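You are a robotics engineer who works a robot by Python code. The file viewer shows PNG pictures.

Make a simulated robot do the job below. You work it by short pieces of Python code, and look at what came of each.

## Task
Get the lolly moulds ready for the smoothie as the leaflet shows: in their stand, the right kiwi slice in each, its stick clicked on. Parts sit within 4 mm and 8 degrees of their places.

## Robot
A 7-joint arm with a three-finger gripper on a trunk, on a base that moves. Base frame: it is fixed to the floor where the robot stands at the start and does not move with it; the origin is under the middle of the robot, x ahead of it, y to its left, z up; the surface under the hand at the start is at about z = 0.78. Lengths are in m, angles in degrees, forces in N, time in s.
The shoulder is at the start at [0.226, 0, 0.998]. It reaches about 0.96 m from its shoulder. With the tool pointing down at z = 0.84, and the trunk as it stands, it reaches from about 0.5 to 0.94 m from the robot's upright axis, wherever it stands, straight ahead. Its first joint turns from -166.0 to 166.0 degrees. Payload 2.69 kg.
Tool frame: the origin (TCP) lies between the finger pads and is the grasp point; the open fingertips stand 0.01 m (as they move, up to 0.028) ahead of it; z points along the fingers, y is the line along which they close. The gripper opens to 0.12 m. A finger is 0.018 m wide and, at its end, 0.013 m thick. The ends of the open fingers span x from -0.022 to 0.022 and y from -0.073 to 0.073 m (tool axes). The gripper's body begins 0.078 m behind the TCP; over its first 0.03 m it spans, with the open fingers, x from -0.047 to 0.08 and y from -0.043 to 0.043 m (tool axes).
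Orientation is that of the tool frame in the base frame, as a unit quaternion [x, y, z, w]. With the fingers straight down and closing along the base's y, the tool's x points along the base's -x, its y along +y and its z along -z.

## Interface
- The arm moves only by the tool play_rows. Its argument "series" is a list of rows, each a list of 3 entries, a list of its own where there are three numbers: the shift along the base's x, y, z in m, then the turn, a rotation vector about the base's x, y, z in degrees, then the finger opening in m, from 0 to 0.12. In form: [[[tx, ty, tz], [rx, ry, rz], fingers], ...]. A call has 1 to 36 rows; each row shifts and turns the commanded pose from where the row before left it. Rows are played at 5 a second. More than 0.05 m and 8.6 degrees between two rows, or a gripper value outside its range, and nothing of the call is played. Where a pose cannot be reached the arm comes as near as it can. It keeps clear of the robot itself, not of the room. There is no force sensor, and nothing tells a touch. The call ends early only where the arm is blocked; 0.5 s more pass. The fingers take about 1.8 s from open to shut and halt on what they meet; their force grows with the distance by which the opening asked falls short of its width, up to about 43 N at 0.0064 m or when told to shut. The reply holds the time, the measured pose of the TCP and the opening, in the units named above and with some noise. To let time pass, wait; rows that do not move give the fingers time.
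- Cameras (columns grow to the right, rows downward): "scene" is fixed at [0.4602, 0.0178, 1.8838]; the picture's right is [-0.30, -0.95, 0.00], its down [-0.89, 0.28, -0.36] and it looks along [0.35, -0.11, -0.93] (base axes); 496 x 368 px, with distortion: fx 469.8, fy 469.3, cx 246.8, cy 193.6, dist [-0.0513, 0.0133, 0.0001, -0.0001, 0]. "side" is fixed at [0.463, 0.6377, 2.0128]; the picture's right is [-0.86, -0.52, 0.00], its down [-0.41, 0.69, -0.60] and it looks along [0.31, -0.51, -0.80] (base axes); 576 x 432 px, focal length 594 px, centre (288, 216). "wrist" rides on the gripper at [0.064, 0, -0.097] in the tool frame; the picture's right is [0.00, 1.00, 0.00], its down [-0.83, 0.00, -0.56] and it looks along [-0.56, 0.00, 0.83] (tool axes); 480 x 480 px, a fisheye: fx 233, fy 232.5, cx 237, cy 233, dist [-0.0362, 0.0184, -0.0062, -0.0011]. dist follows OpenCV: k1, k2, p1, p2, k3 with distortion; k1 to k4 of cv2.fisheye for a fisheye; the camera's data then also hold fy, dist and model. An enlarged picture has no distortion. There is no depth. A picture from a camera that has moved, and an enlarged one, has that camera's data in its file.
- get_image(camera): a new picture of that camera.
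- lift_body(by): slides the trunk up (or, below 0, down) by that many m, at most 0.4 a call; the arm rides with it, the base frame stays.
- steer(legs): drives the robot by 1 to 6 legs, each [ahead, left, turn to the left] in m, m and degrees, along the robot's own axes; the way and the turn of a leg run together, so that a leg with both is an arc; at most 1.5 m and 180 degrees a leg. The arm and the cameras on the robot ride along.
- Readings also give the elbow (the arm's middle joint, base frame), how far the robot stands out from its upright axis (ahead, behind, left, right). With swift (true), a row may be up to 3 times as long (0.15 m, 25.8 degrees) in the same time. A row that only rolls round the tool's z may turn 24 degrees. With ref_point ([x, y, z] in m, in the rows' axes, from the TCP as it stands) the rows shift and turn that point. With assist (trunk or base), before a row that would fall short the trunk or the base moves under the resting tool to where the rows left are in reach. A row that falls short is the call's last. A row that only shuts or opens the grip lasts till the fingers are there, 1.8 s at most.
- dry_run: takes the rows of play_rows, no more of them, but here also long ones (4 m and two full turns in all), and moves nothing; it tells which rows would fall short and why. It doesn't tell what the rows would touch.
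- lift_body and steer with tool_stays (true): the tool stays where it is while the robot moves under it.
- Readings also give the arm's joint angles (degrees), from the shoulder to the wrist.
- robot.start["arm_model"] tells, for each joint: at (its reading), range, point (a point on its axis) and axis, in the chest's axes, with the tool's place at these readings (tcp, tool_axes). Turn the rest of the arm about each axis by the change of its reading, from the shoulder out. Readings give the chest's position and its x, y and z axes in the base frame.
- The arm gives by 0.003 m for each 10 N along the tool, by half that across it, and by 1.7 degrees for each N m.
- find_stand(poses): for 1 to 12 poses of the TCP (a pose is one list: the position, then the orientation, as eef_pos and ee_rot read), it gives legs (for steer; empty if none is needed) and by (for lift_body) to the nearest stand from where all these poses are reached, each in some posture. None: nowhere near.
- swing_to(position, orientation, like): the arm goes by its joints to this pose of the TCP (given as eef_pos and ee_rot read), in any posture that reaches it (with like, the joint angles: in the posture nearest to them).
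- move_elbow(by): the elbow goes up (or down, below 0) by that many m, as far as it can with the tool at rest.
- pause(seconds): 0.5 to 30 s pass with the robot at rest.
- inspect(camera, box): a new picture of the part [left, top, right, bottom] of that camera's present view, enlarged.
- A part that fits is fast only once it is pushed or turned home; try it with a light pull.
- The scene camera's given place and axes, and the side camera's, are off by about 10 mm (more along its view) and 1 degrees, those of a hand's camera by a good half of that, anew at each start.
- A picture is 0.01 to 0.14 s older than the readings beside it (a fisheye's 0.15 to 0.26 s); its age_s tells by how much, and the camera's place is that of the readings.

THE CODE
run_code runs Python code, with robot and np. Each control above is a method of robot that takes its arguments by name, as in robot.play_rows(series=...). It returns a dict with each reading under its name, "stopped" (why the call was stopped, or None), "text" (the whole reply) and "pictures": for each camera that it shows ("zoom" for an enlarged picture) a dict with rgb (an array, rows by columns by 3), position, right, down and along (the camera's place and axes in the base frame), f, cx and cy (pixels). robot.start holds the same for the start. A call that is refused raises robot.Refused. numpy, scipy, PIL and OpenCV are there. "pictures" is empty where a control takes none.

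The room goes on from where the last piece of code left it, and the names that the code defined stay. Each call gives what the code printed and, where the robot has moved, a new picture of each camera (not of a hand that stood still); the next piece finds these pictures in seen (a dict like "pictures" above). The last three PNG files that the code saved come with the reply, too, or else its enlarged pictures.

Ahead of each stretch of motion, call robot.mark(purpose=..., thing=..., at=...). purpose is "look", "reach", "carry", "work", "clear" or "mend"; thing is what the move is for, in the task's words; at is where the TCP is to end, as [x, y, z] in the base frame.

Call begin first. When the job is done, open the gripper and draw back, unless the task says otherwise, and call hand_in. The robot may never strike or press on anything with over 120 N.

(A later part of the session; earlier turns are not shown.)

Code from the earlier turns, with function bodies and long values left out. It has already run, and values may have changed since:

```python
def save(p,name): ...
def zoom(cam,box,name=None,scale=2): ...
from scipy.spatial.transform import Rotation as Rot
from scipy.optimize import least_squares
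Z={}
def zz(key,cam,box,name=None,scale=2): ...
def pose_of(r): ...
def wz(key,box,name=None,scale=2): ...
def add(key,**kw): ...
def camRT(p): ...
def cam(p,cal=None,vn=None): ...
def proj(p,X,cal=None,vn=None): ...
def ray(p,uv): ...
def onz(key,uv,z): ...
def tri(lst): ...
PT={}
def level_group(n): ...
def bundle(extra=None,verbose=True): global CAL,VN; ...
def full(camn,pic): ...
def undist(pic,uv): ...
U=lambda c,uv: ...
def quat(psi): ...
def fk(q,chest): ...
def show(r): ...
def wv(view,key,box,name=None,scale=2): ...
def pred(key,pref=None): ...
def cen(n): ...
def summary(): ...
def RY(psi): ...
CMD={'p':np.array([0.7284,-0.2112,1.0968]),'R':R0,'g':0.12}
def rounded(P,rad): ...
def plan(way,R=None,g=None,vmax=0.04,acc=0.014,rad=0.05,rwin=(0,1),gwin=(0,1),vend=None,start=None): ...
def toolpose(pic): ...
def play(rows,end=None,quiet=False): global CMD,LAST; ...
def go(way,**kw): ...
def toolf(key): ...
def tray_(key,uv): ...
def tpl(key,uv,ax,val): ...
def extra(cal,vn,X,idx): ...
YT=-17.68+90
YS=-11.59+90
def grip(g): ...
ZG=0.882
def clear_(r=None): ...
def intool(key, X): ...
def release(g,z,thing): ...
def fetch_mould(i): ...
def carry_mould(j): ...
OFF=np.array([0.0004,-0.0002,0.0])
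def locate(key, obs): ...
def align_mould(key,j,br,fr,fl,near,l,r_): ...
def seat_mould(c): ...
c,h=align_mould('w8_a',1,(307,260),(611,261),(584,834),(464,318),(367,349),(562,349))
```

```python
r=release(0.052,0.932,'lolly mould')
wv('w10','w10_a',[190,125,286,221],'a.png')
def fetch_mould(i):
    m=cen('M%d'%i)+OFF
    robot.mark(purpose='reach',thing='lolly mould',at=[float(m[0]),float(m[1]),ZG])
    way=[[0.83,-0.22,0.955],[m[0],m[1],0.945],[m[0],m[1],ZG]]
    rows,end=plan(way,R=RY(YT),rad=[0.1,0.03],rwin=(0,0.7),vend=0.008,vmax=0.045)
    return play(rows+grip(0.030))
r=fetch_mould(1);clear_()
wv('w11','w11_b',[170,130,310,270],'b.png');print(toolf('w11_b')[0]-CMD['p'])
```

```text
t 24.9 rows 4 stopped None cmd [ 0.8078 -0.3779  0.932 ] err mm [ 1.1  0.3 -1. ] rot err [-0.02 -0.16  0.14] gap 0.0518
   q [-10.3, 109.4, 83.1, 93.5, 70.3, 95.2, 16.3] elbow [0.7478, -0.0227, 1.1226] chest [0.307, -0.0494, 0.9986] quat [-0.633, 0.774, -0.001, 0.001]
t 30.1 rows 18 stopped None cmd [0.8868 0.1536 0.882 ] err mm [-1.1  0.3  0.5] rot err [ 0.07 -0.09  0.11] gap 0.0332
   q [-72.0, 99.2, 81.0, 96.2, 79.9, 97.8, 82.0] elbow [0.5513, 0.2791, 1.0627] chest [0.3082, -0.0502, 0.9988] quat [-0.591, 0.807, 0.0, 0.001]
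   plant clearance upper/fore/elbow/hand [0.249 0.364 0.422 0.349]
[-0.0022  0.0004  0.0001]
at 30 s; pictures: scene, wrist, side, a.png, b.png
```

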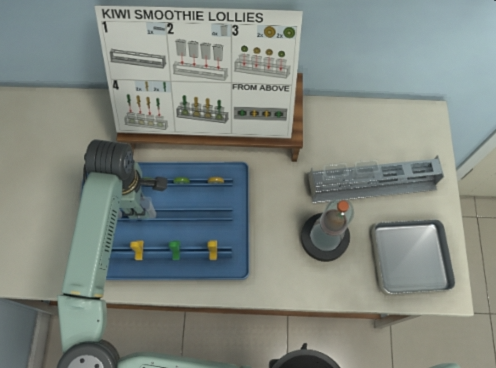

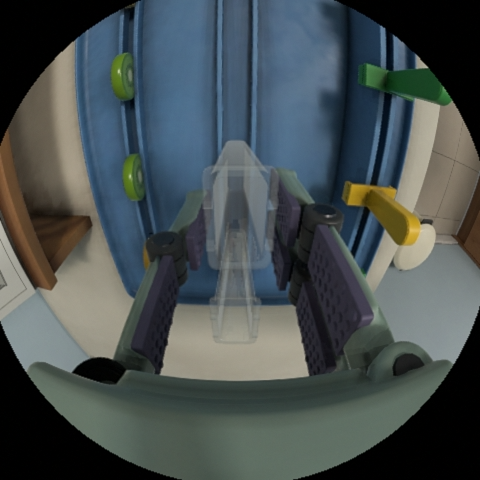

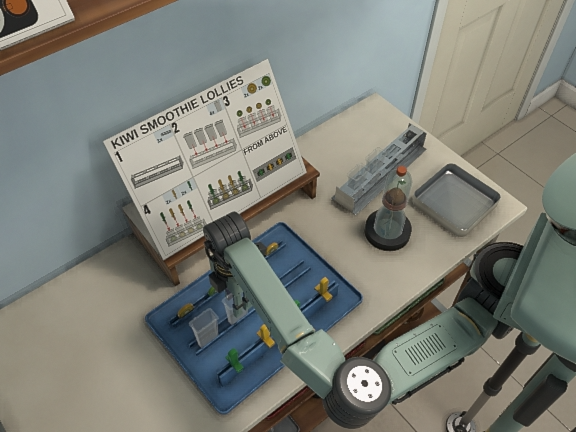

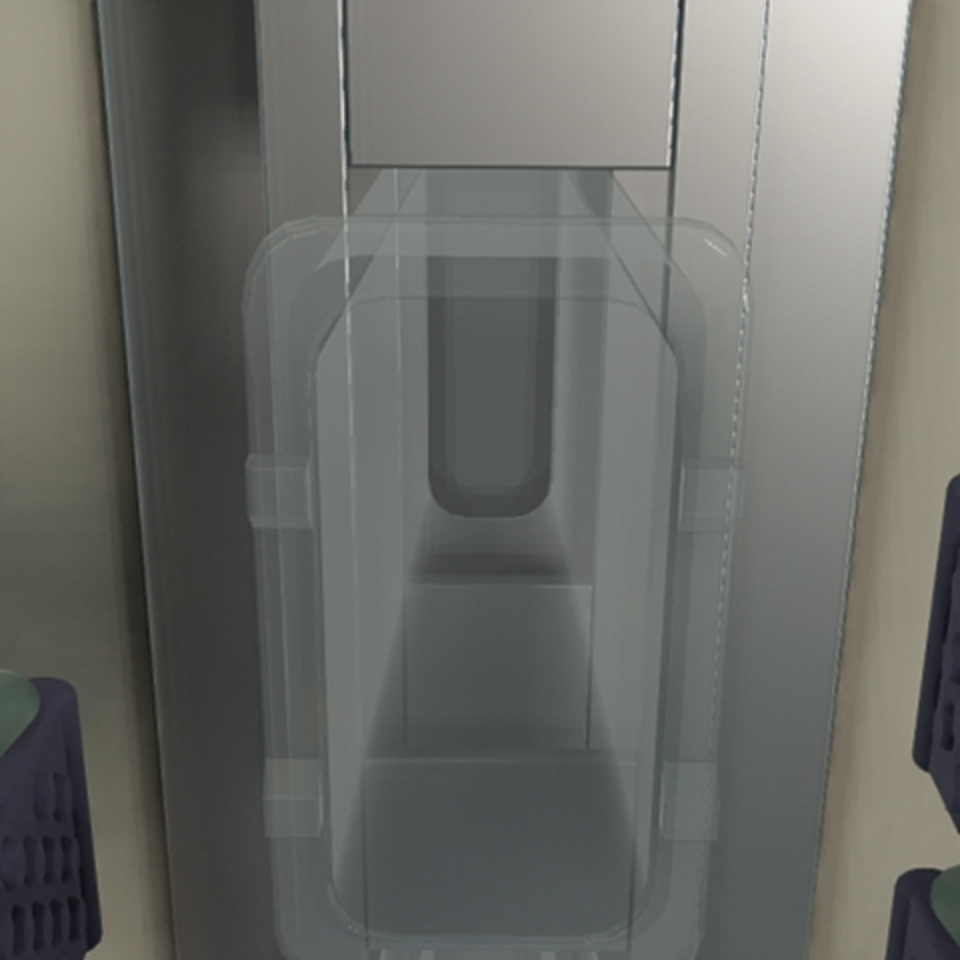

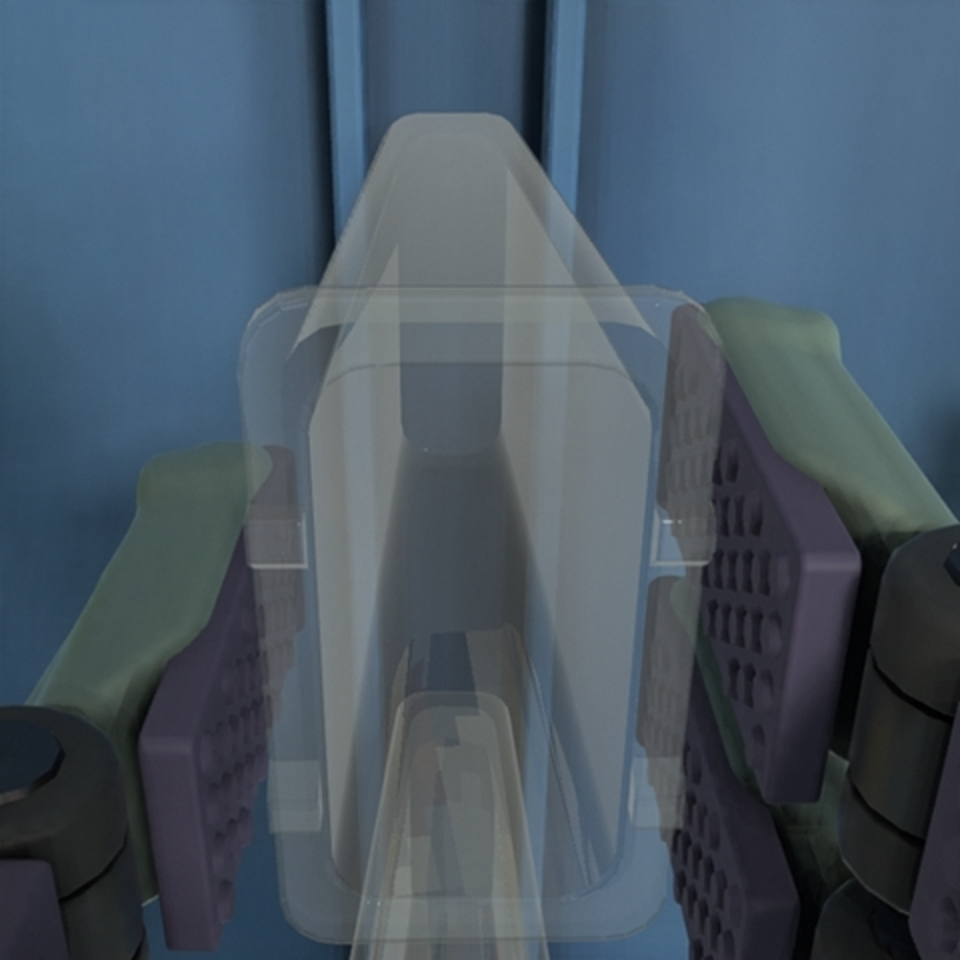

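```python
OFF=np.array([0.0010,0.0,0.0])
r=carry_mould(2);clear_()
wv('w12','w12_a',[195,115,285,205],'a.png');pred('w12_a');print(toolf('w12_a')[0]-CMD['p'])
```

```text
t 34.5 rows 20 stopped None cmd [ 0.7928 -0.4504  0.948 ] err mm [-0.8  0.5 -0.9] rot err [ 0.    0.   -0.02] gap 0.0332
   q [1.8, 112.7, 87.4, 83.3, 67.7, 94.9, 15.1] elbow [0.7385, -0.0956, 1.1381] chest [0.307, -0.0495, 0.9976] quat [-0.632, 0.775, 0.0, 0.0]
   plant clearance upper/fore/elbow/hand [0.111 0.087 0.099 0.145]
w12_a H2bl=(332,829),H2br=(317,259),H2fl=(591,833),H2fr=(617,266)
[-0.0013 -0.0001 -0.0006]
at 35 s; pictures: scene, wrist, side, a.png
```

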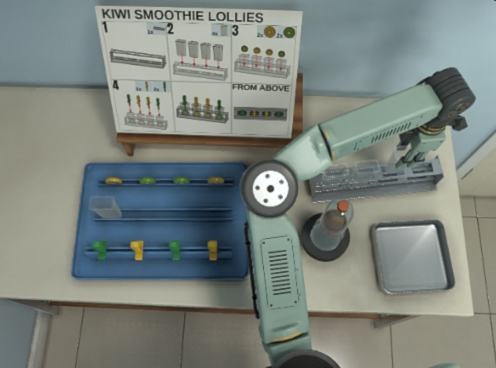

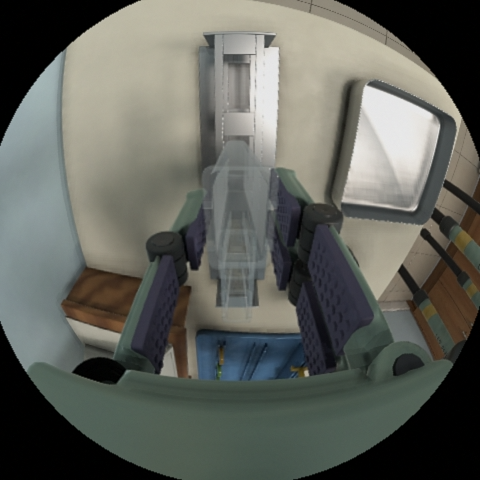

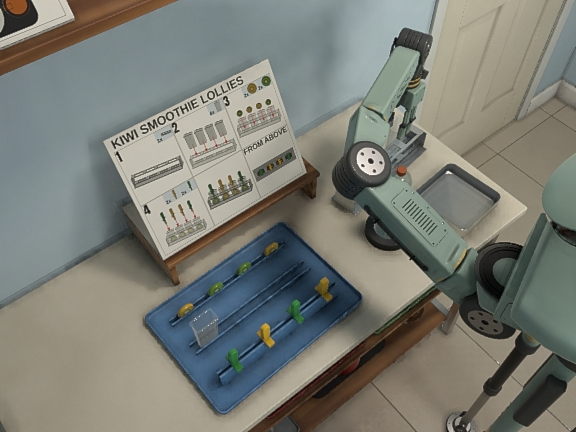

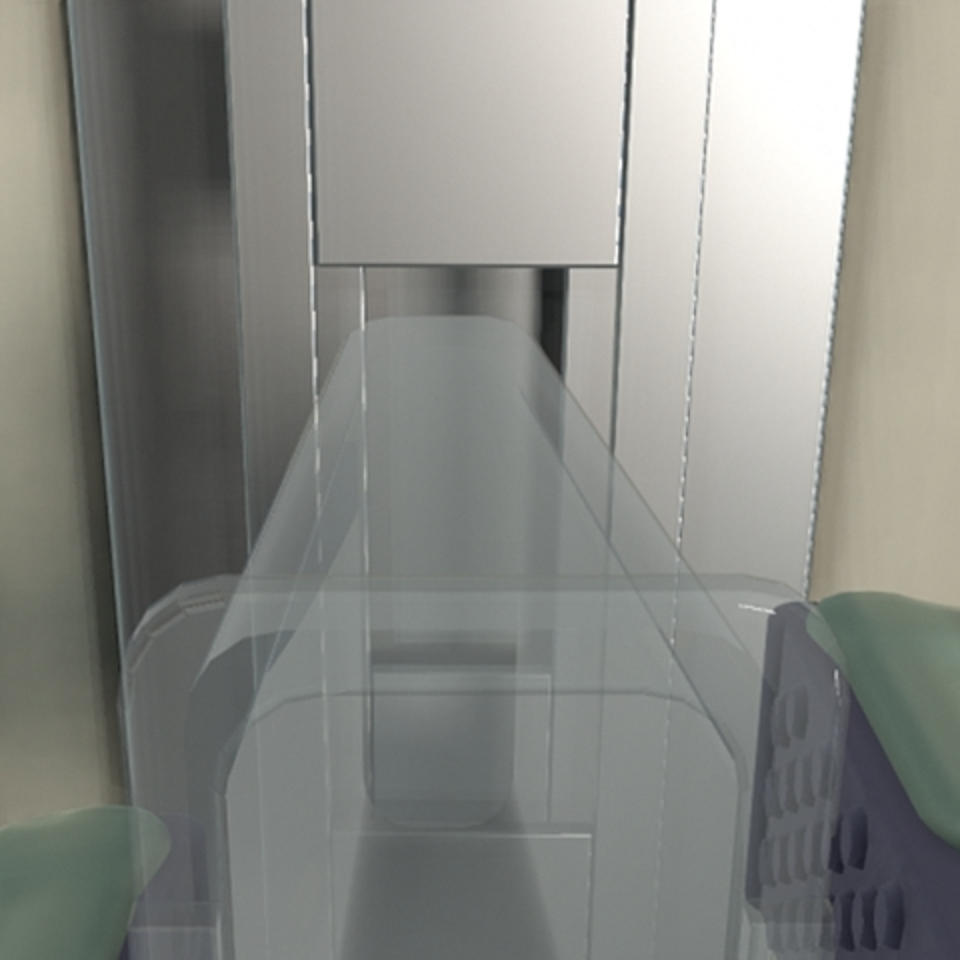

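```python
c,h=align_mould('w12_a',2,(315,266),(620,267),(590,836),(441,316),(344,348),(539,348))
def seat_mould(c,h,straighten=True):
    by=h[1]-c[1];a=(by+0.00015)/0.0945 if straighten else 0
    R=CMD['R']*Rot.from_rotvec([a,0,0]);c=c.copy();c[1]=h[1]-(by-0.1005*a);print('tilt',np.degrees(a),c*1000)
    t=CMD['p']+CMD['R'].apply(c);mid=t.copy();mid[2]=0.932;t[2]=ZG-0.0003
    rows,end=plan([mid,t],R=R,rwin=(0,0.3),vmax=0.02,acc=0.008,vend=0.004,rad=0.005)
    return play(rows)
r=seat_mould(c,h);clear_()
wv('w13','w13_b',[170,130,310,270],'a.png');print(toolf('w13_b')[0]-CMD['p'])
```

```text
hole [ -0.2422  -0.3538 109.9928] foot 0.7511821300488081 -2.4972605731044983 corr [-0.9934  2.1435  0.    ] view shift [0.0355 0.122  0.7936]
tilt -1.4231547540354135 [-0.9934 -0.3528  0.    ]
t 36.1 rows 7 stopped None cmd [ 0.7933 -0.4495  0.8817] err mm [-0.2  0.7  2.2] rot err [ 0.15 -0.3  -0.02] gap 0.0332
   q [1.2, 107.9, 91.1, 86.5, 70.9, 90.4, 14.1] elbow [0.7503, -0.0941, 1.1069] chest [0.3067, -0.0494, 0.9978] quat [-0.632, 0.775, 0.009, -0.005]
   plant clearance upper/fore/elbow/hand [0.098 0.054 0.085 0.137]
[-0.0014  0.0004  0.0026]
at 36 s; pictures: scene, wrist, side, a.png
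```

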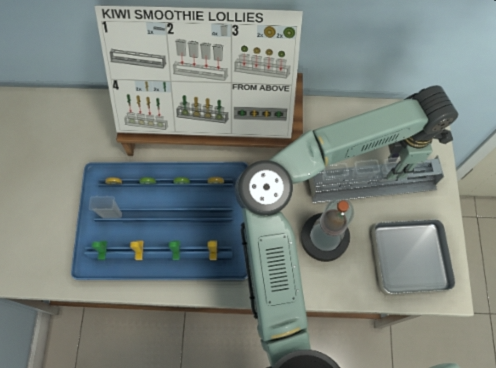

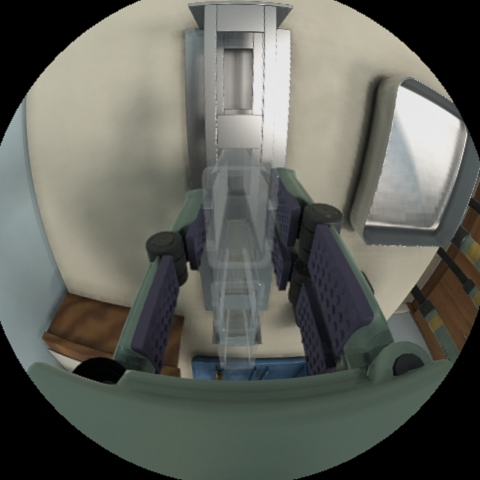

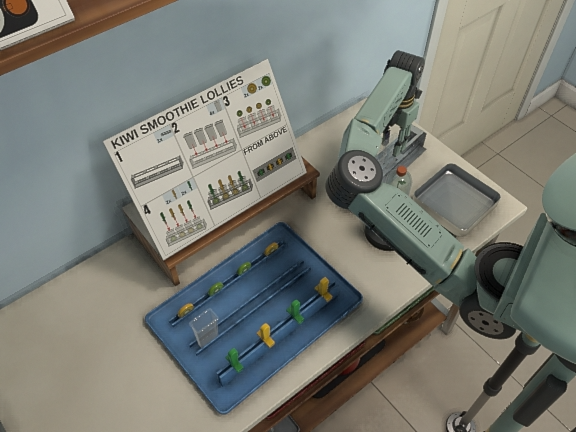

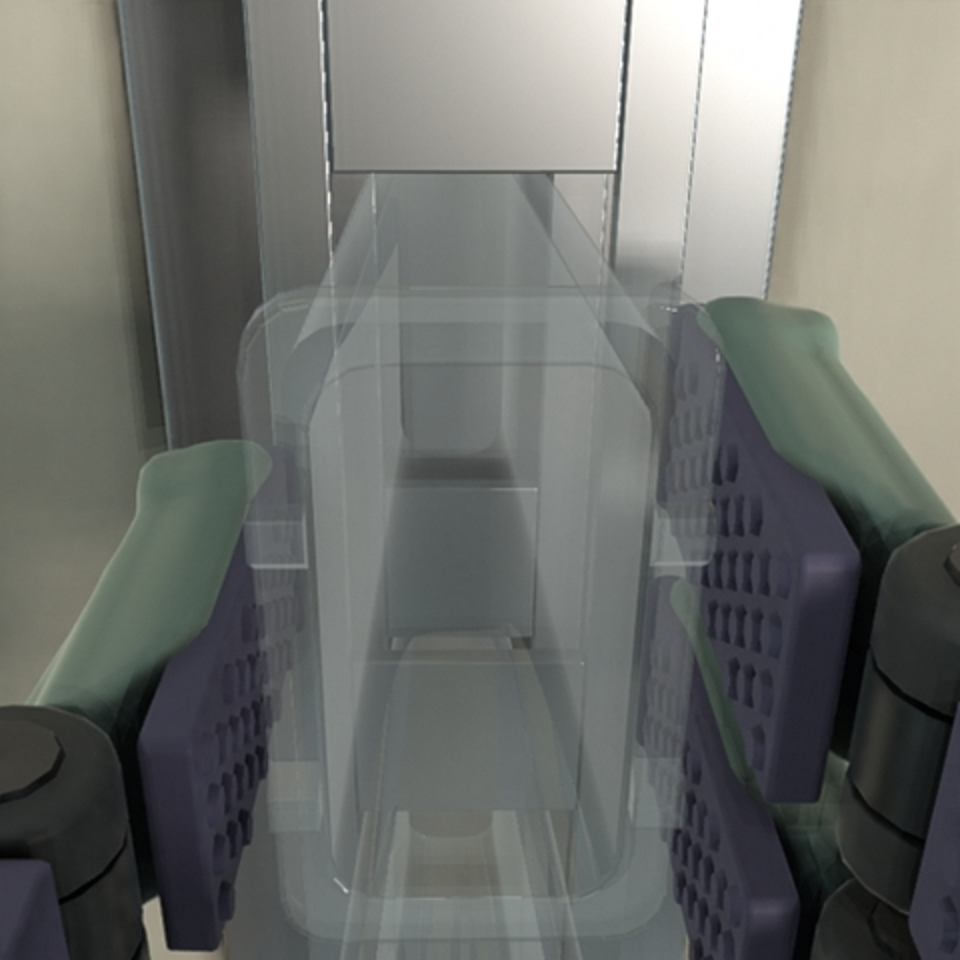

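```python
r=release(0.052,0.932,'lolly mould')
wv('w14','w14_a',[190,125,286,221],'a.png')
OFF=np.array([0.0022,-0.0002,0.0])
r=fetch_mould(0);clear_()
wv('w15','w15_b',[170,130,310,270],'b.png');print(toolf('w15_b')[0]-CMD['p'])
```

```text
t 37.9 rows 4 stopped None cmd [ 0.7933 -0.4495  0.932 ] err mm [ 0.1  0.3 -1.2] rot err [ 0.15 -0.3  -0.02] gap 0.0516
   q [1.7, 111.1, 88.3, 83.5, 68.0, 94.3, 15.2] elbow [0.7426, -0.0954, 1.1298] chest [0.307, -0.0495, 0.9976] quat [-0.632, 0.775, 0.009, -0.005]
t 43.6 rows 22 stopped None cmd [0.9144 0.2348 0.882 ] err mm [1.1 0.4 0.8] rot err [-0.04  0.25  0.11] gap 0.0329
   q [-70.1, 98.7, 82.1, 80.5, 82.5, 99.4, 96.0] elbow [0.5611, 0.2749, 1.0541] chest [0.3079, -0.0496, 0.997] quat [-0.591, 0.807, 0.001, -0.002]
   plant clearance upper/fore/elbow/hand [0.249 0.417 0.415 0.435]
[-0.0002 -0.0005  0.0008]
at 44 s; pictures: scene, wrist, side, a.png, b.png
```

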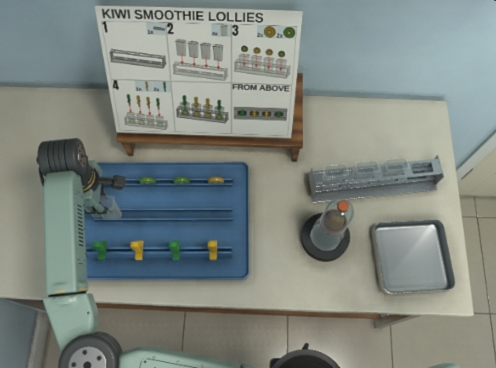

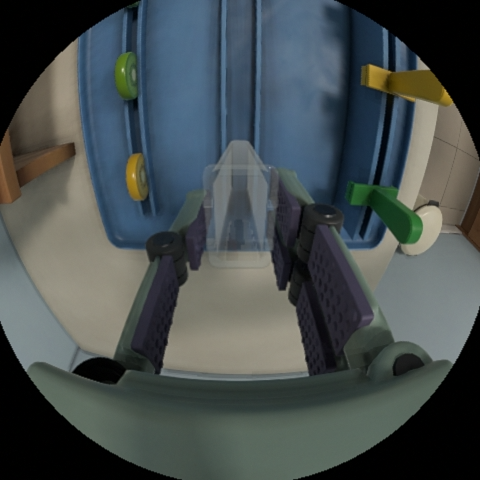

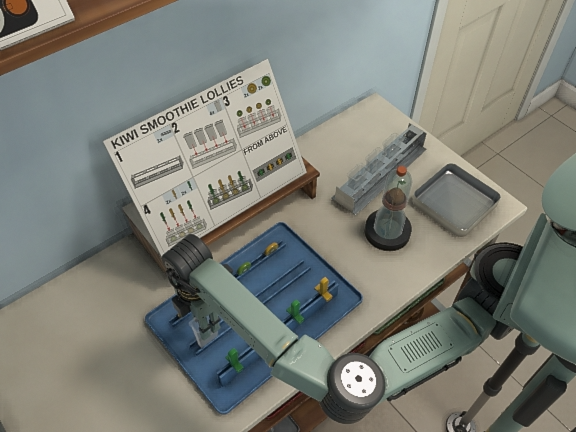

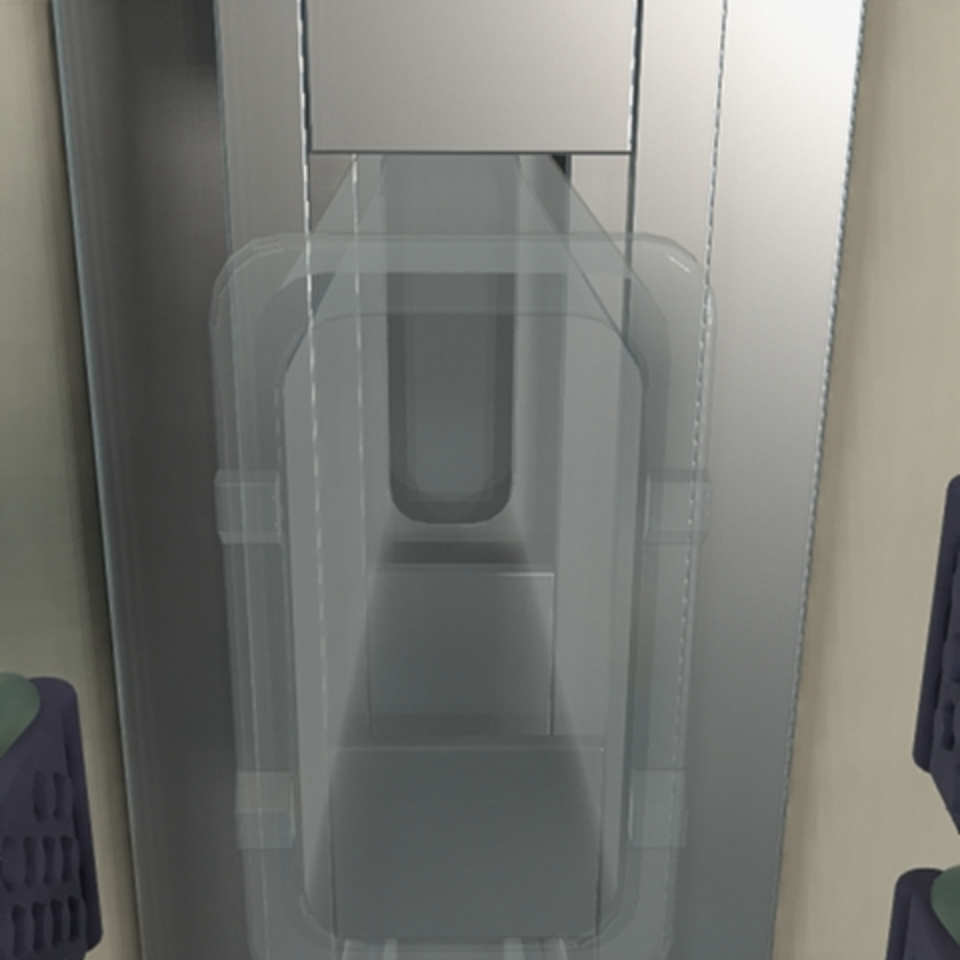

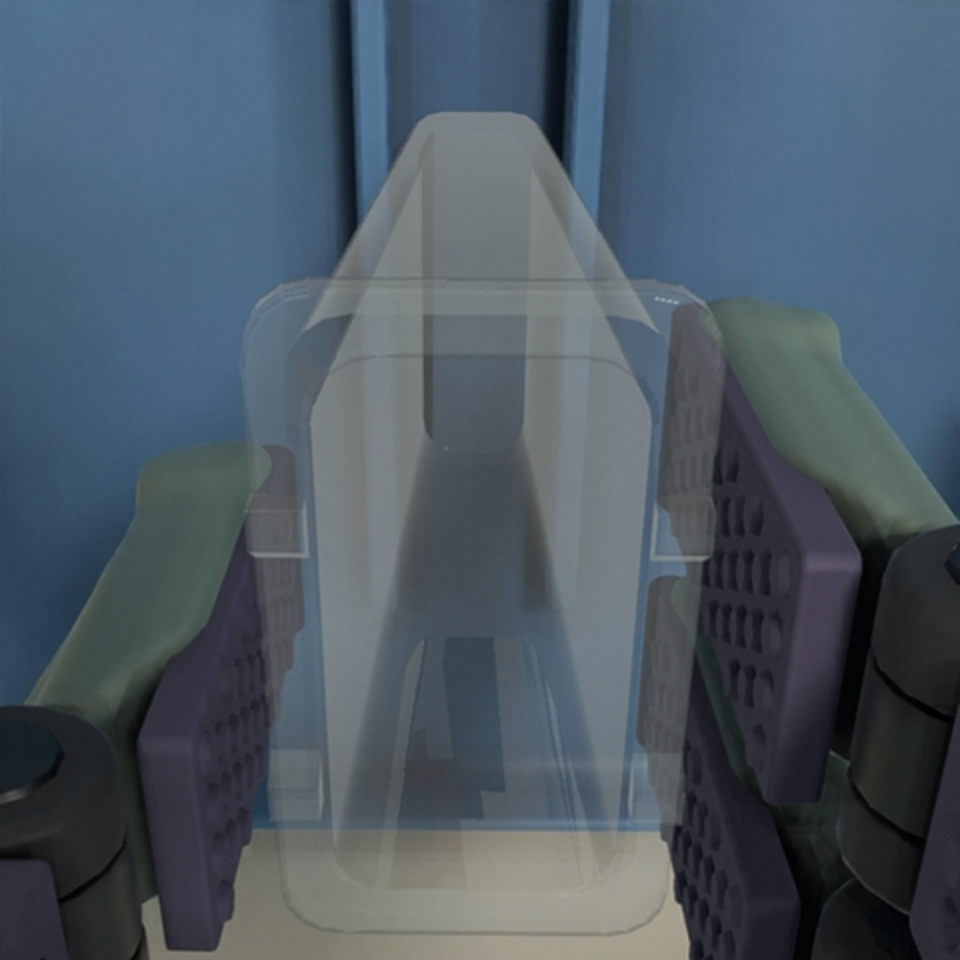

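```python
OFF=np.array([0.0012,-0.0002,0.0])
r=carry_mould(3);clear_()
wv('w16','w16_a',[195,115,285,205],'a.png');pred('w16_a');print(toolf('w16_a')[0]-CMD['p'])
```

```text
t 49.0 rows 24 stopped None cmd [ 0.7781 -0.5232  0.948 ] err mm [ 0.5  1.4 -1.2] rot err [-0.16  0.02 -0.18] gap 0.0329
   q [14.5, 111.0, 90.0, 70.7, 70.1, 96.6, 15.2] elbow [0.7246, -0.1681, 1.1279] chest [0.3077, -0.0499, 0.9988] quat [-0.631, 0.776, -0.001, -0.001]
   plant clearance upper/fore/elbow/hand [0.061 0.062 0.042 0.207]
w16_a H3bl=(340,824),H3br=(323,252),H3fl=(600,825),H3fr=(626,256)
[-0.0008  0.0011 -0.0013]
at 49 s; pictures: scene, wrist, side, a.png
```

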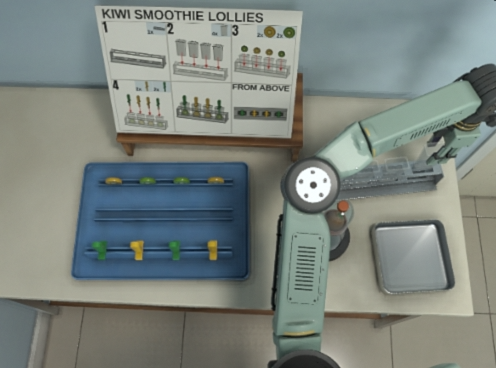

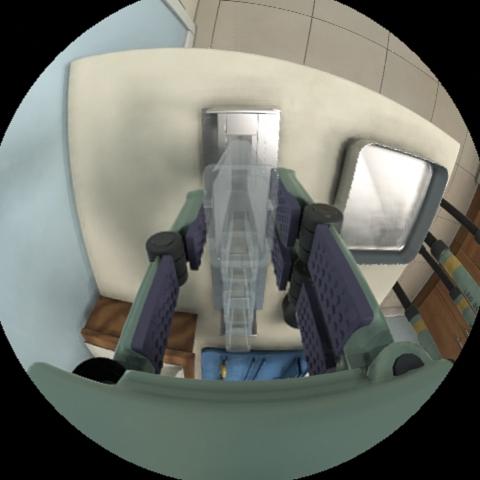

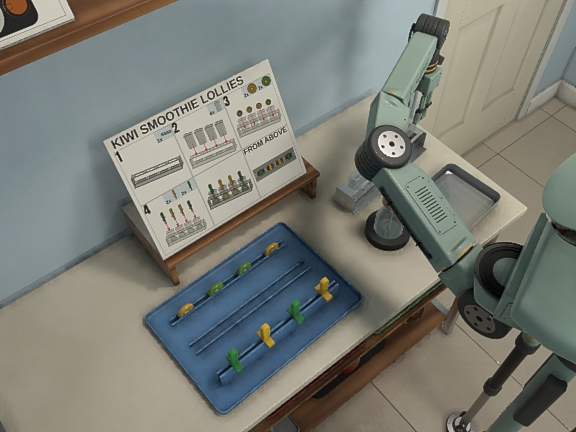

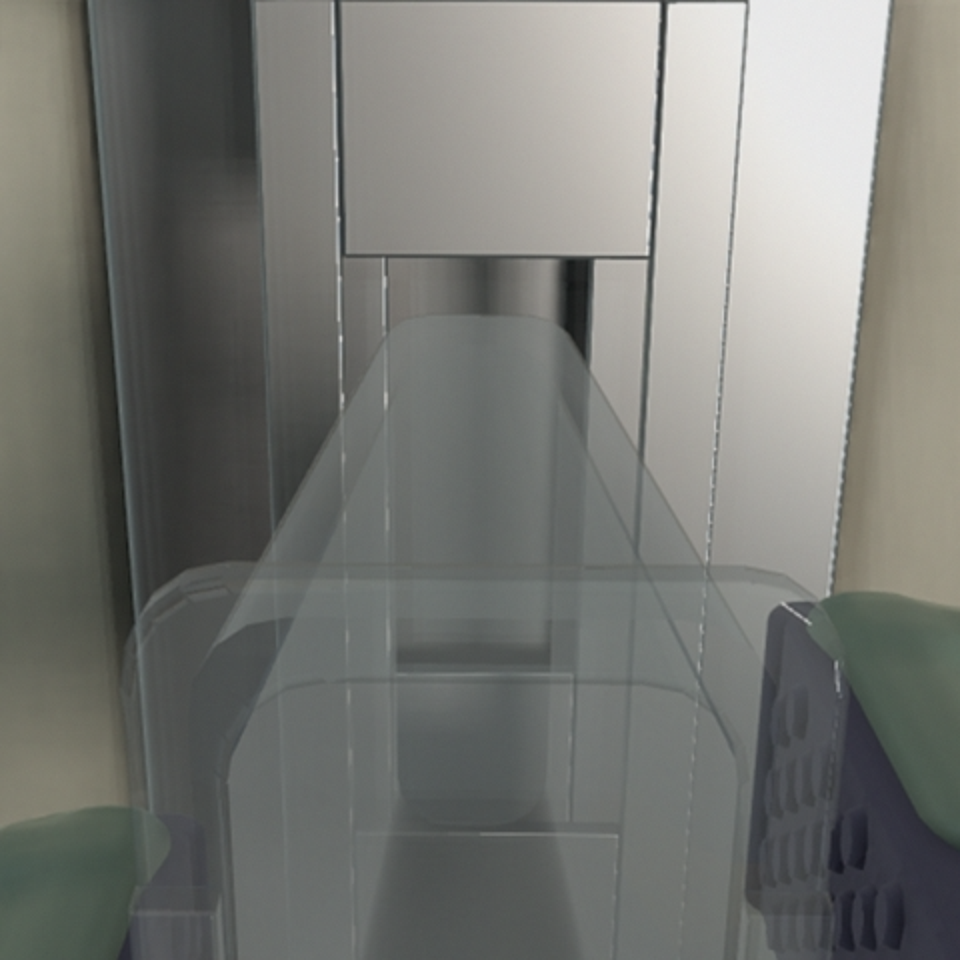

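```python
r=robot.move_elbow(by=0.045);LAST=r;show(r);clear_()
wv('w17','w17_a',[195,115,285,205],'a.png');pred('w17_a');print(toolf('w17_a')[0]-CMD['p'])
```

```text
{'stopped': None, 'time_s': 49.9, 'eef_pos': [0.7787, -0.5217, 0.947], 'ee_rot': [-0.632, 0.775, -0.001, 0.0], 'finger_gap': 0.0329, 'joint angles': [15.6, 119.4, 102.2, 70.5, 58.4, 89.3, 18.9], 'elbow': [0.7062, -0.1691, 1.1664], 'robot x, y, heading': [0.1798, -0.05, -0.1], 'chest position': [0.3082, -0.0496, 0.9965]}
   plant clearance upper/fore/elbow/hand [0.09  0.091 0.073 0.207]
w17_a H3bl=(341,820),H3br=(325,248),H3fl=(602,822),H3fr=(628,253)
[-0.0007  0.0012 -0.0012]
at 50 s; pictures: scene, wrist, side, a.png
```

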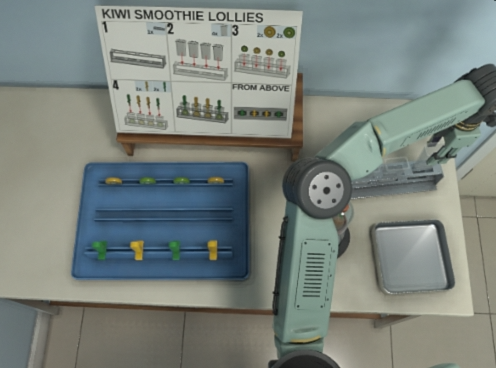

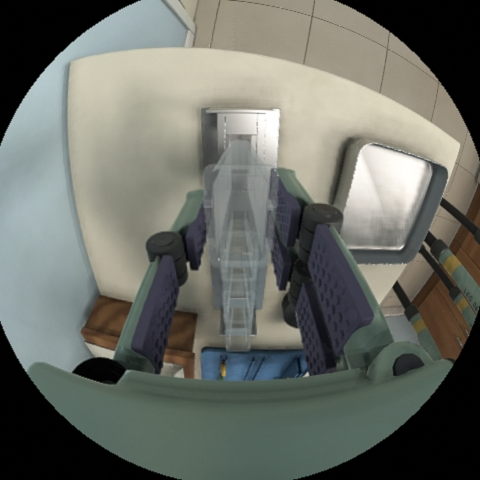

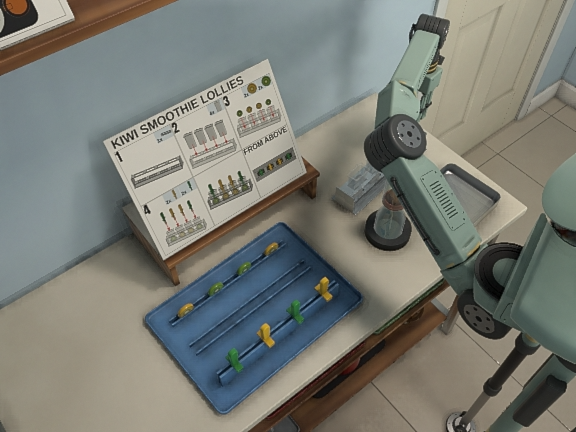

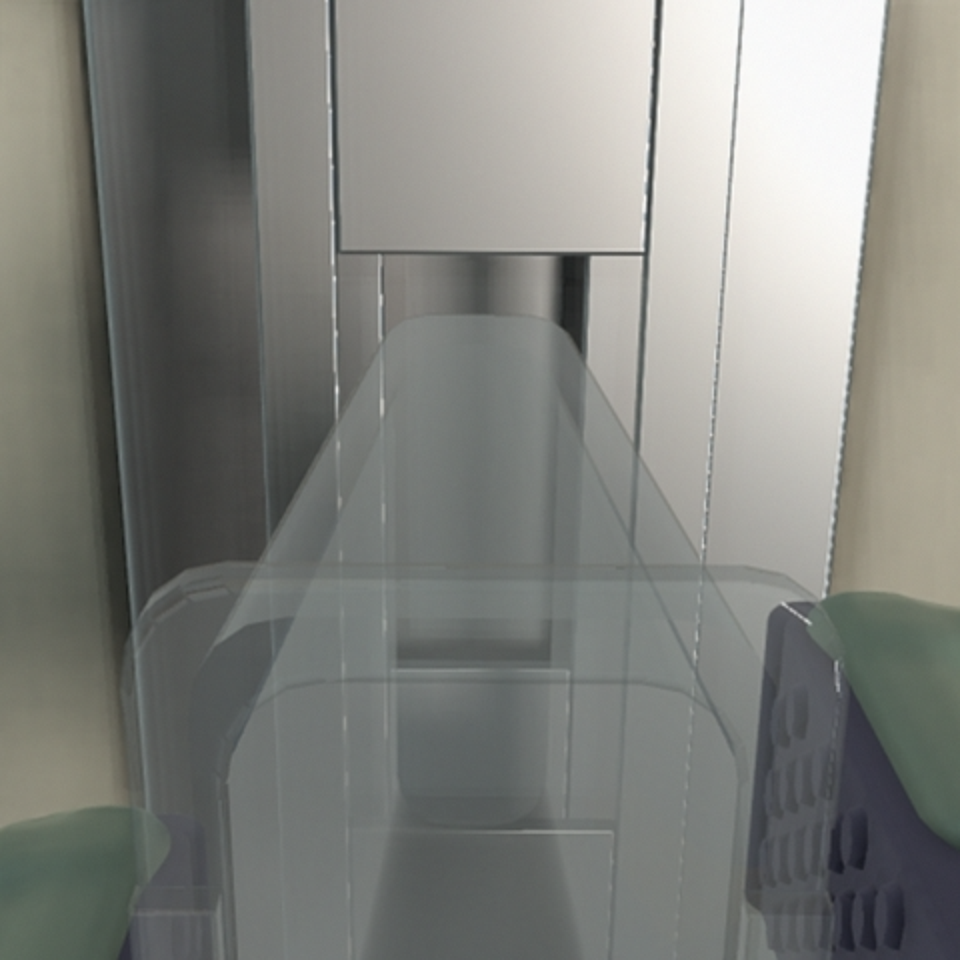

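```python
c,h=align_mould('w17_a',3,(340,253),(644,255),(613,832),(481,315),(382,347),(579,347))
r=seat_mould(c,h);clear_()
wv('w18','w18_b',[170,130,310,270],'a.png');print(toolf('w18_b')[0]-CMD['p'])
```

```text
hole [  1.0434   1.7754 108.147 ] foot 0.8444062784905004 0.8131952224410899 corr [0.199  0.9622 0.    ] view shift [-1.1892  0.2168  2.2632]
tilt 0.5839896411961795 [0.199  1.9865 0.    ]
t 51.4 rows 7 stopped None cmd [ 0.7761 -0.523   0.8817] err mm [0.1 0.5 2.2] rot err [-0.18  0.03 -0.18] gap 0.0329
   q [13.3, 108.9, 95.4, 76.0, 70.8, 89.2, 13.4] elbow [0.7338, -0.1632, 1.1109] chest [0.3081, -0.0494, 0.9968] quat [-0.631, 0.776, -0.005, 0.002]
   plant clearance upper/fore/elbow/hand [0.053 0.041 0.033 0.201]
[0.0009 0.0001 0.0019]
at 51 s; pictures: scene, wrist, side, a.png
```

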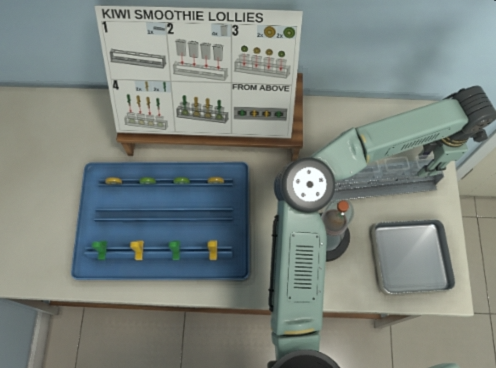

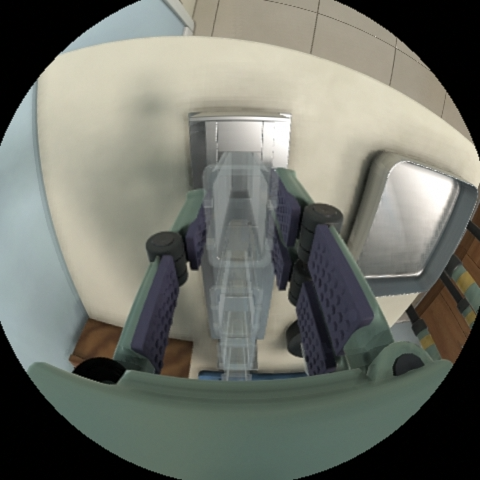

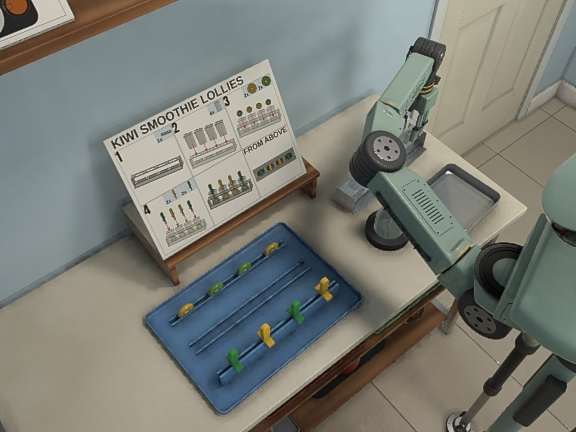

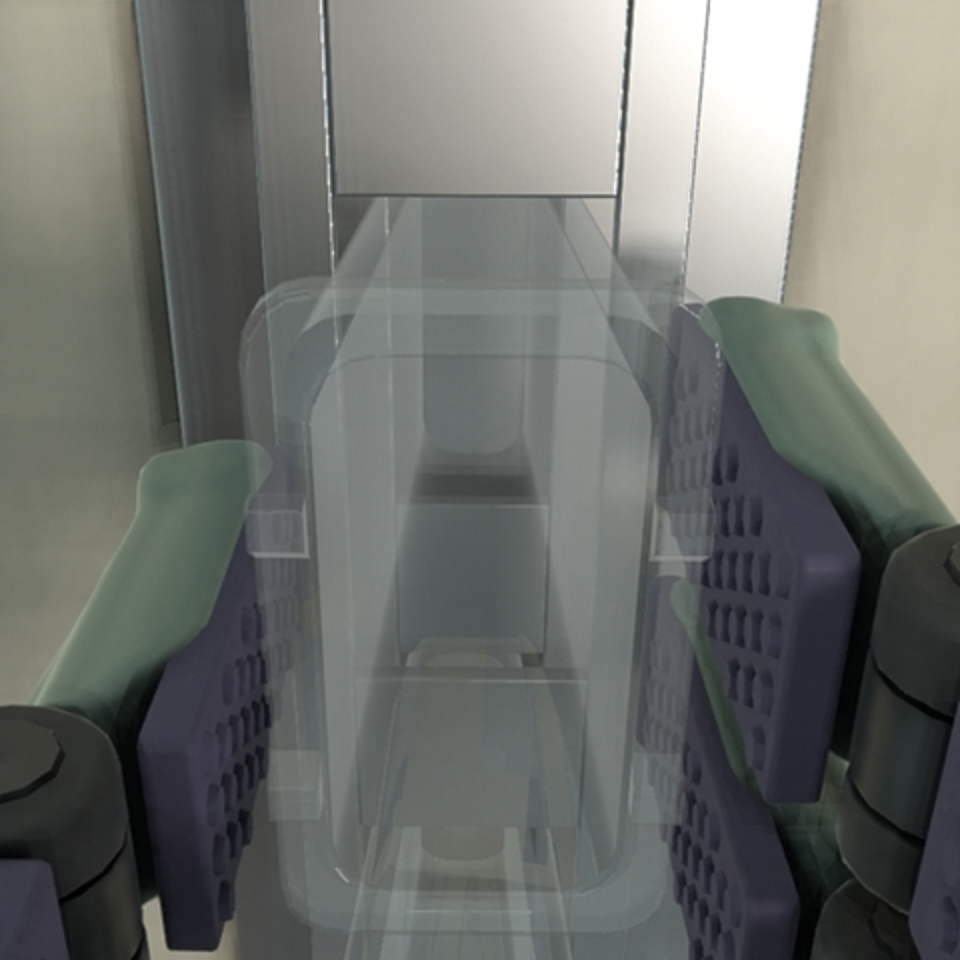

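```python
r=release(0.052,0.932,'lolly mould')
wv('w19','w19_a',[190,125,286,221],'a.png')
NT=np.array([np.cos(np.radians(-17.7)),np.sin(np.radians(-17.7)),0])
def kc(i):return PT['K%d'%i]+NT*0.0042
OFF=np.array([0.0008,-0.0002,0.0])
def reach_kiwi(i,z):
    m=kc(i)+OFF
    robot.mark(purpose='reach',thing='kiwi slice',at=[float(m[0]),float(m[1]),0.831])
    way=[[0.818,-0.22,0.955],[m[0],m[1],0.925],[m[0],m[1],z]]
    rows,end=plan(way,R=RY(YT),g=0.03,gwin=(0.3,1),rad=[0.1,0.04],rwin=(0,0.7),vend=0.008,vmax=0.045)
    t=robot.dry_run(series=rows)['text'];assert t.startswith('every'),t
    return rows
r=play(reach_kiwi(2,0.862));clear_()
wv('w20','w20_a',[190,125,286,221],'b.png');pred('w20_a');print(toolf('w20_a')[0]-CMD['p'])
zz('t','scene',[300,140,450,215],'c.png')
```

```text
t 53.1 rows 4 stopped None cmd [ 0.7761 -0.523   0.932 ] err mm [-0.5  0.6  1.2] rot err [-0.18  0.03 -0.27] gap 0.0516
   q [14.0, 112.2, 93.0, 72.9, 68.4, 93.3, 14.8] elbow [0.7228, -0.166, 1.13] chest [0.3082, -0.0496, 0.9967] quat [-0.63, 0.776, -0.005, 0.002]
t 57.0 rows 18 stopped None cmd [0.9411 0.0475 0.862 ] err mm [ 1.1 -0.9 -0.7] rot err [-0.16  0.02  0.11] gap 0.0295
   q [-56.6, 98.3, 83.8, 91.6, 81.4, 95.9, 71.8] elbow [0.6329, 0.2265, 1.0535] chest [0.3079, -0.0486, 0.9989] quat [-0.591, 0.807, -0.001, -0.001]
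   plant clearance upper/fore/elbow/hand [0.249 0.298 0.359 0.29 ]
w20_a K2=(562,630)
[ 0.0001 -0.0008 -0.0015]
at 57 s; pictures: scene, wrist, side, a.png, b.png, c.png
```

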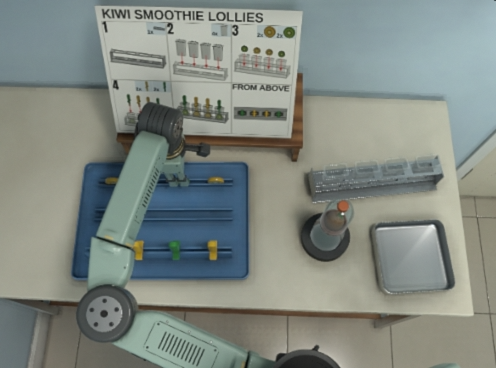

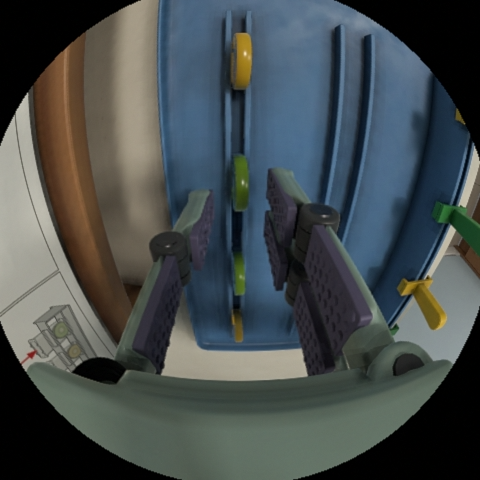

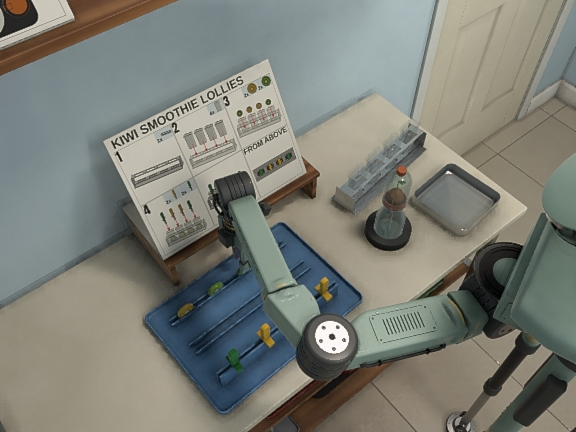

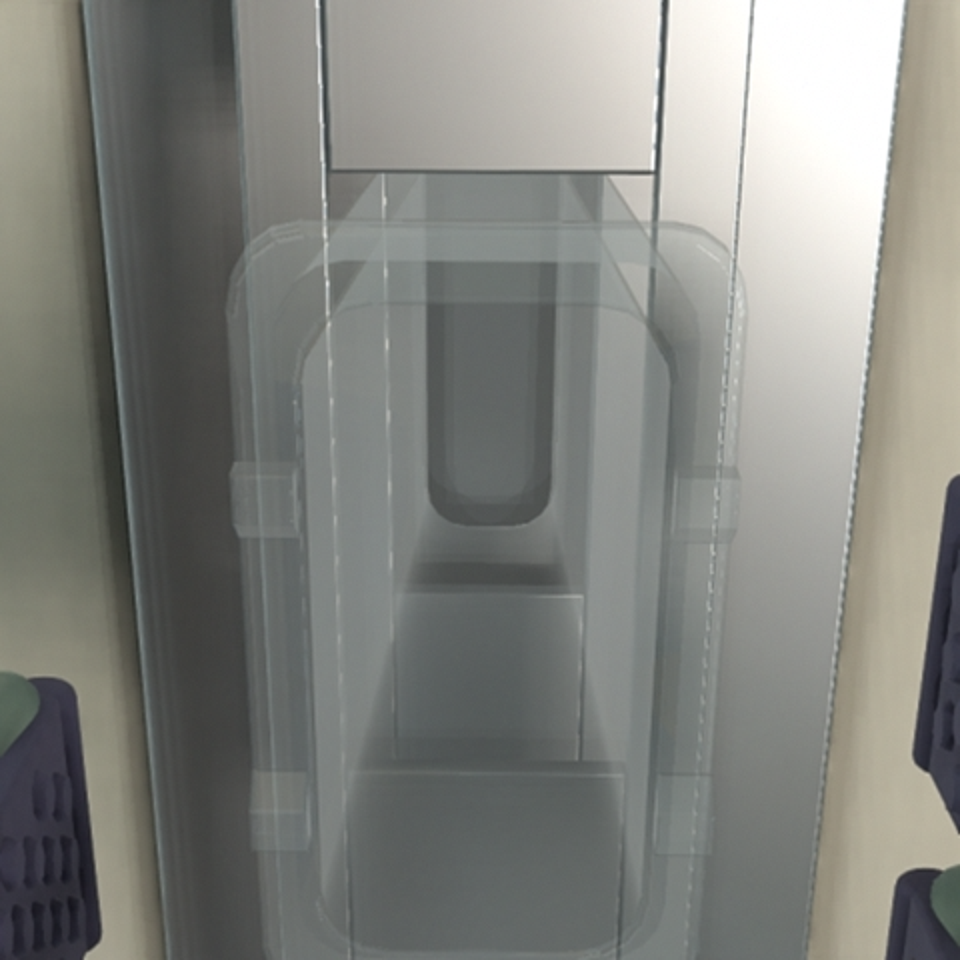

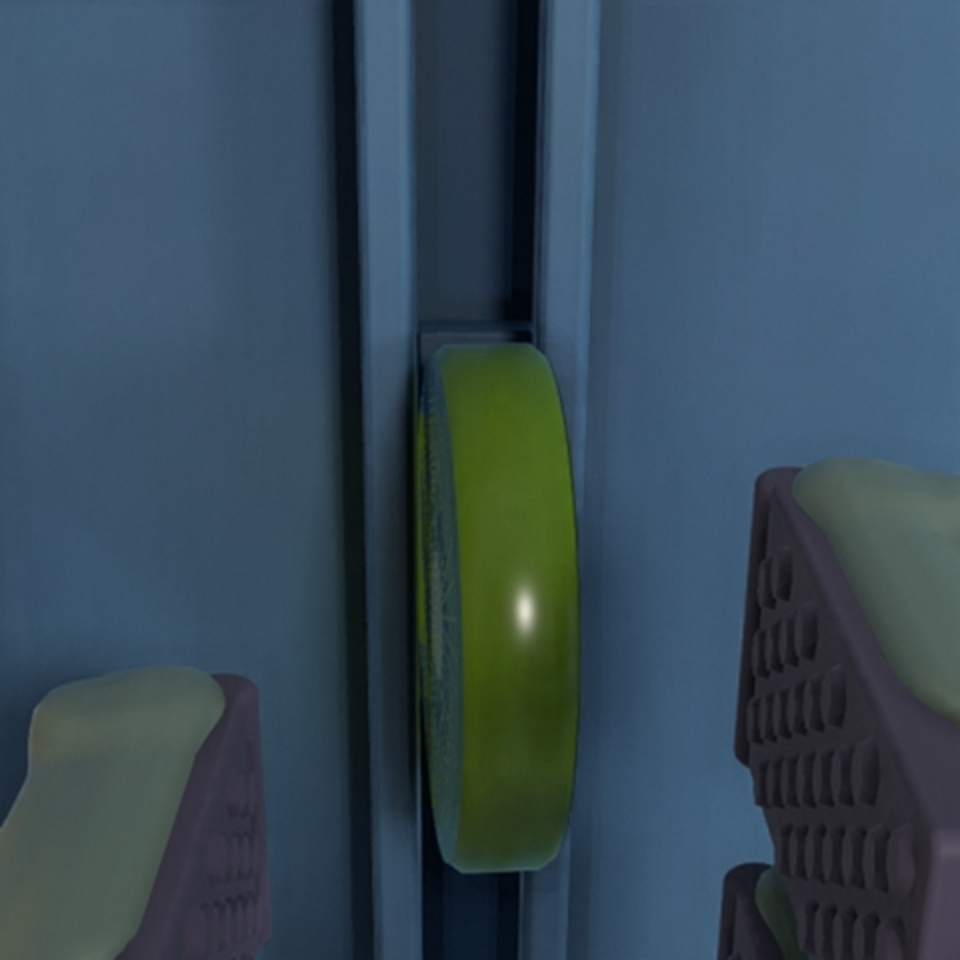

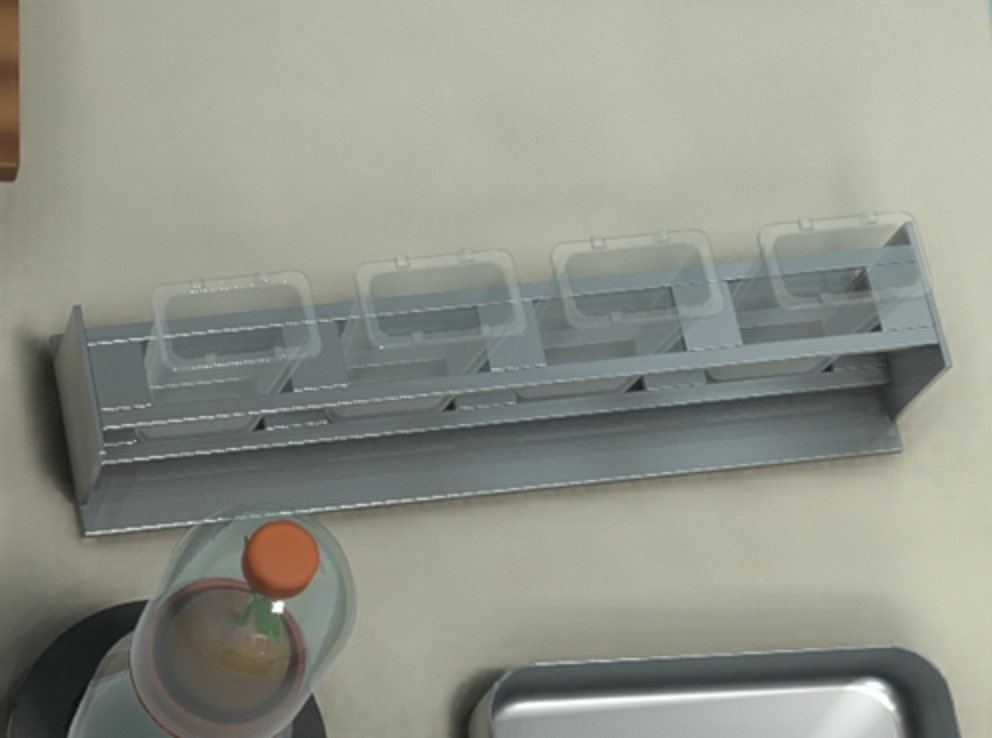

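```python
def disc(key,near,far,zc=None,rad=None):
    t,a=tray_(key,near);t,b=tray_(key,far);m=(a+b)/np.linalg.norm(a+b);half=np.arccos(a@b)/2
    d=(zc-t[2])/m[2] if zc is not None else rad/np.sin(half)
    return t+m*d,d*np.sin(half)
for zc in(0.0616,0.0596):print(disc('w20_a',(487,344),(497,872),zc=zc))
print('thick',tpl('w20_a',(462,680),2,0.0435)*1000,tpl('w20_a',(579,680),2,0.0435)*1000,'rails',tpl('w20_a',(418,500),2,0.069)*1000,tpl('w20_a',(540,300),2,0.069)*1000,PT['RKfRb'])
LUG={'w6_a':(0,dict(br=(336,180),fr=(655,183),fl=(621,766),bl=(353,763)),[(269,522),(694,523),(285,822),(673,823)]),
'w10_a':(1,dict(br=(350,169),fr=(672,170),fl=(637,761),bl=(365,760)),[(278,501),(712,503),(293,806),(690,809)]),
'w14_a':(2,dict(br=(312,154),fr=(632,155),fl=(603,749),bl=(330,748)),[(248,515),(679,515),(265,818),(657,818)]),
'w19_a':(3,dict(br=(331,173),fr=(657,173),fl=(625,773),bl=(349,772)),[(264,509),(707,512),(280,820),(684,823)])}
MP={}
for k,(j,ho,lugs) in LUG.items():
    n='H%d'%j;f,d=locate(k,{n+a:b for a,b in ho.items()});h=f(cen(n))
    # depth from the lugs' known spacing
    best=min(np.arange(0.04,0.065,0.0001),key=lambda z:abs(np.linalg.norm(tpl(k,lugs[0],2,z)+tpl(k,lugs[2],2,z)-tpl(k,lugs[1],2,z)-tpl(k,lugs[3],2,z))/2-0.0297))
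    L=np.array([tpl(k,uv,2,h[2]-0.0418) for uv in lugs]);tp,Rt=toolf(k);w=Rt.apply(L.mean(0)-h);MP[j]=cen(n)+w
    e=(L[0]+L[1]-L[2]-L[3]);print(j,'lugs above plate',(h[2]-best)*1000,'offset (tool xy)',RY(YS).inv().apply(w)*1000,'yaw',np.degrees(np.arctan2(e[1],e[0])),MP[j])
```

```text
(array([ 0.0003, -0.0001,  0.0616]), np.float64(0.01972415127916985))
(array([ 0.001 , -0.0001,  0.0596]), np.float64(0.01946607906921711))
thick [ 2.4672 -2.34   43.5   ] [ 2.5037  5.7538 43.5   ] rails [ 6.8537 -5.8967 69.    ] [21.9617  3.3152 69.    ] [ 0.8982 -0.0727  0.791 ]
0 lugs above plate 42.21424413966065 offset (tool xy) [ -0.1457  -0.9907 -41.803 ] yaw 0.050343006472012036 [ 0.8227 -0.3052  0.8783]
1 lugs above plate 43.44595100835514 offset (tool xy) [  0.5451  -1.3837 -41.8025] yaw 0.01963600862462973 [ 0.808  -0.3786  0.8784]
2 lugs above plate 43.02527721370315 offset (tool xy) [ -1.5674  -1.3991 -41.781 ] yaw 0.3190117403795046 [ 0.7935 -0.4492  0.8784]
3 lugs above plate 43.311892361496454 offset (tool xy) [  0.5222  -0.3728 -41.8084] yaw 0.15520755744134088 [ 0.7771 -0.5236  0.8782]
at 57 s; pictures: none, as the robot has not moved
```

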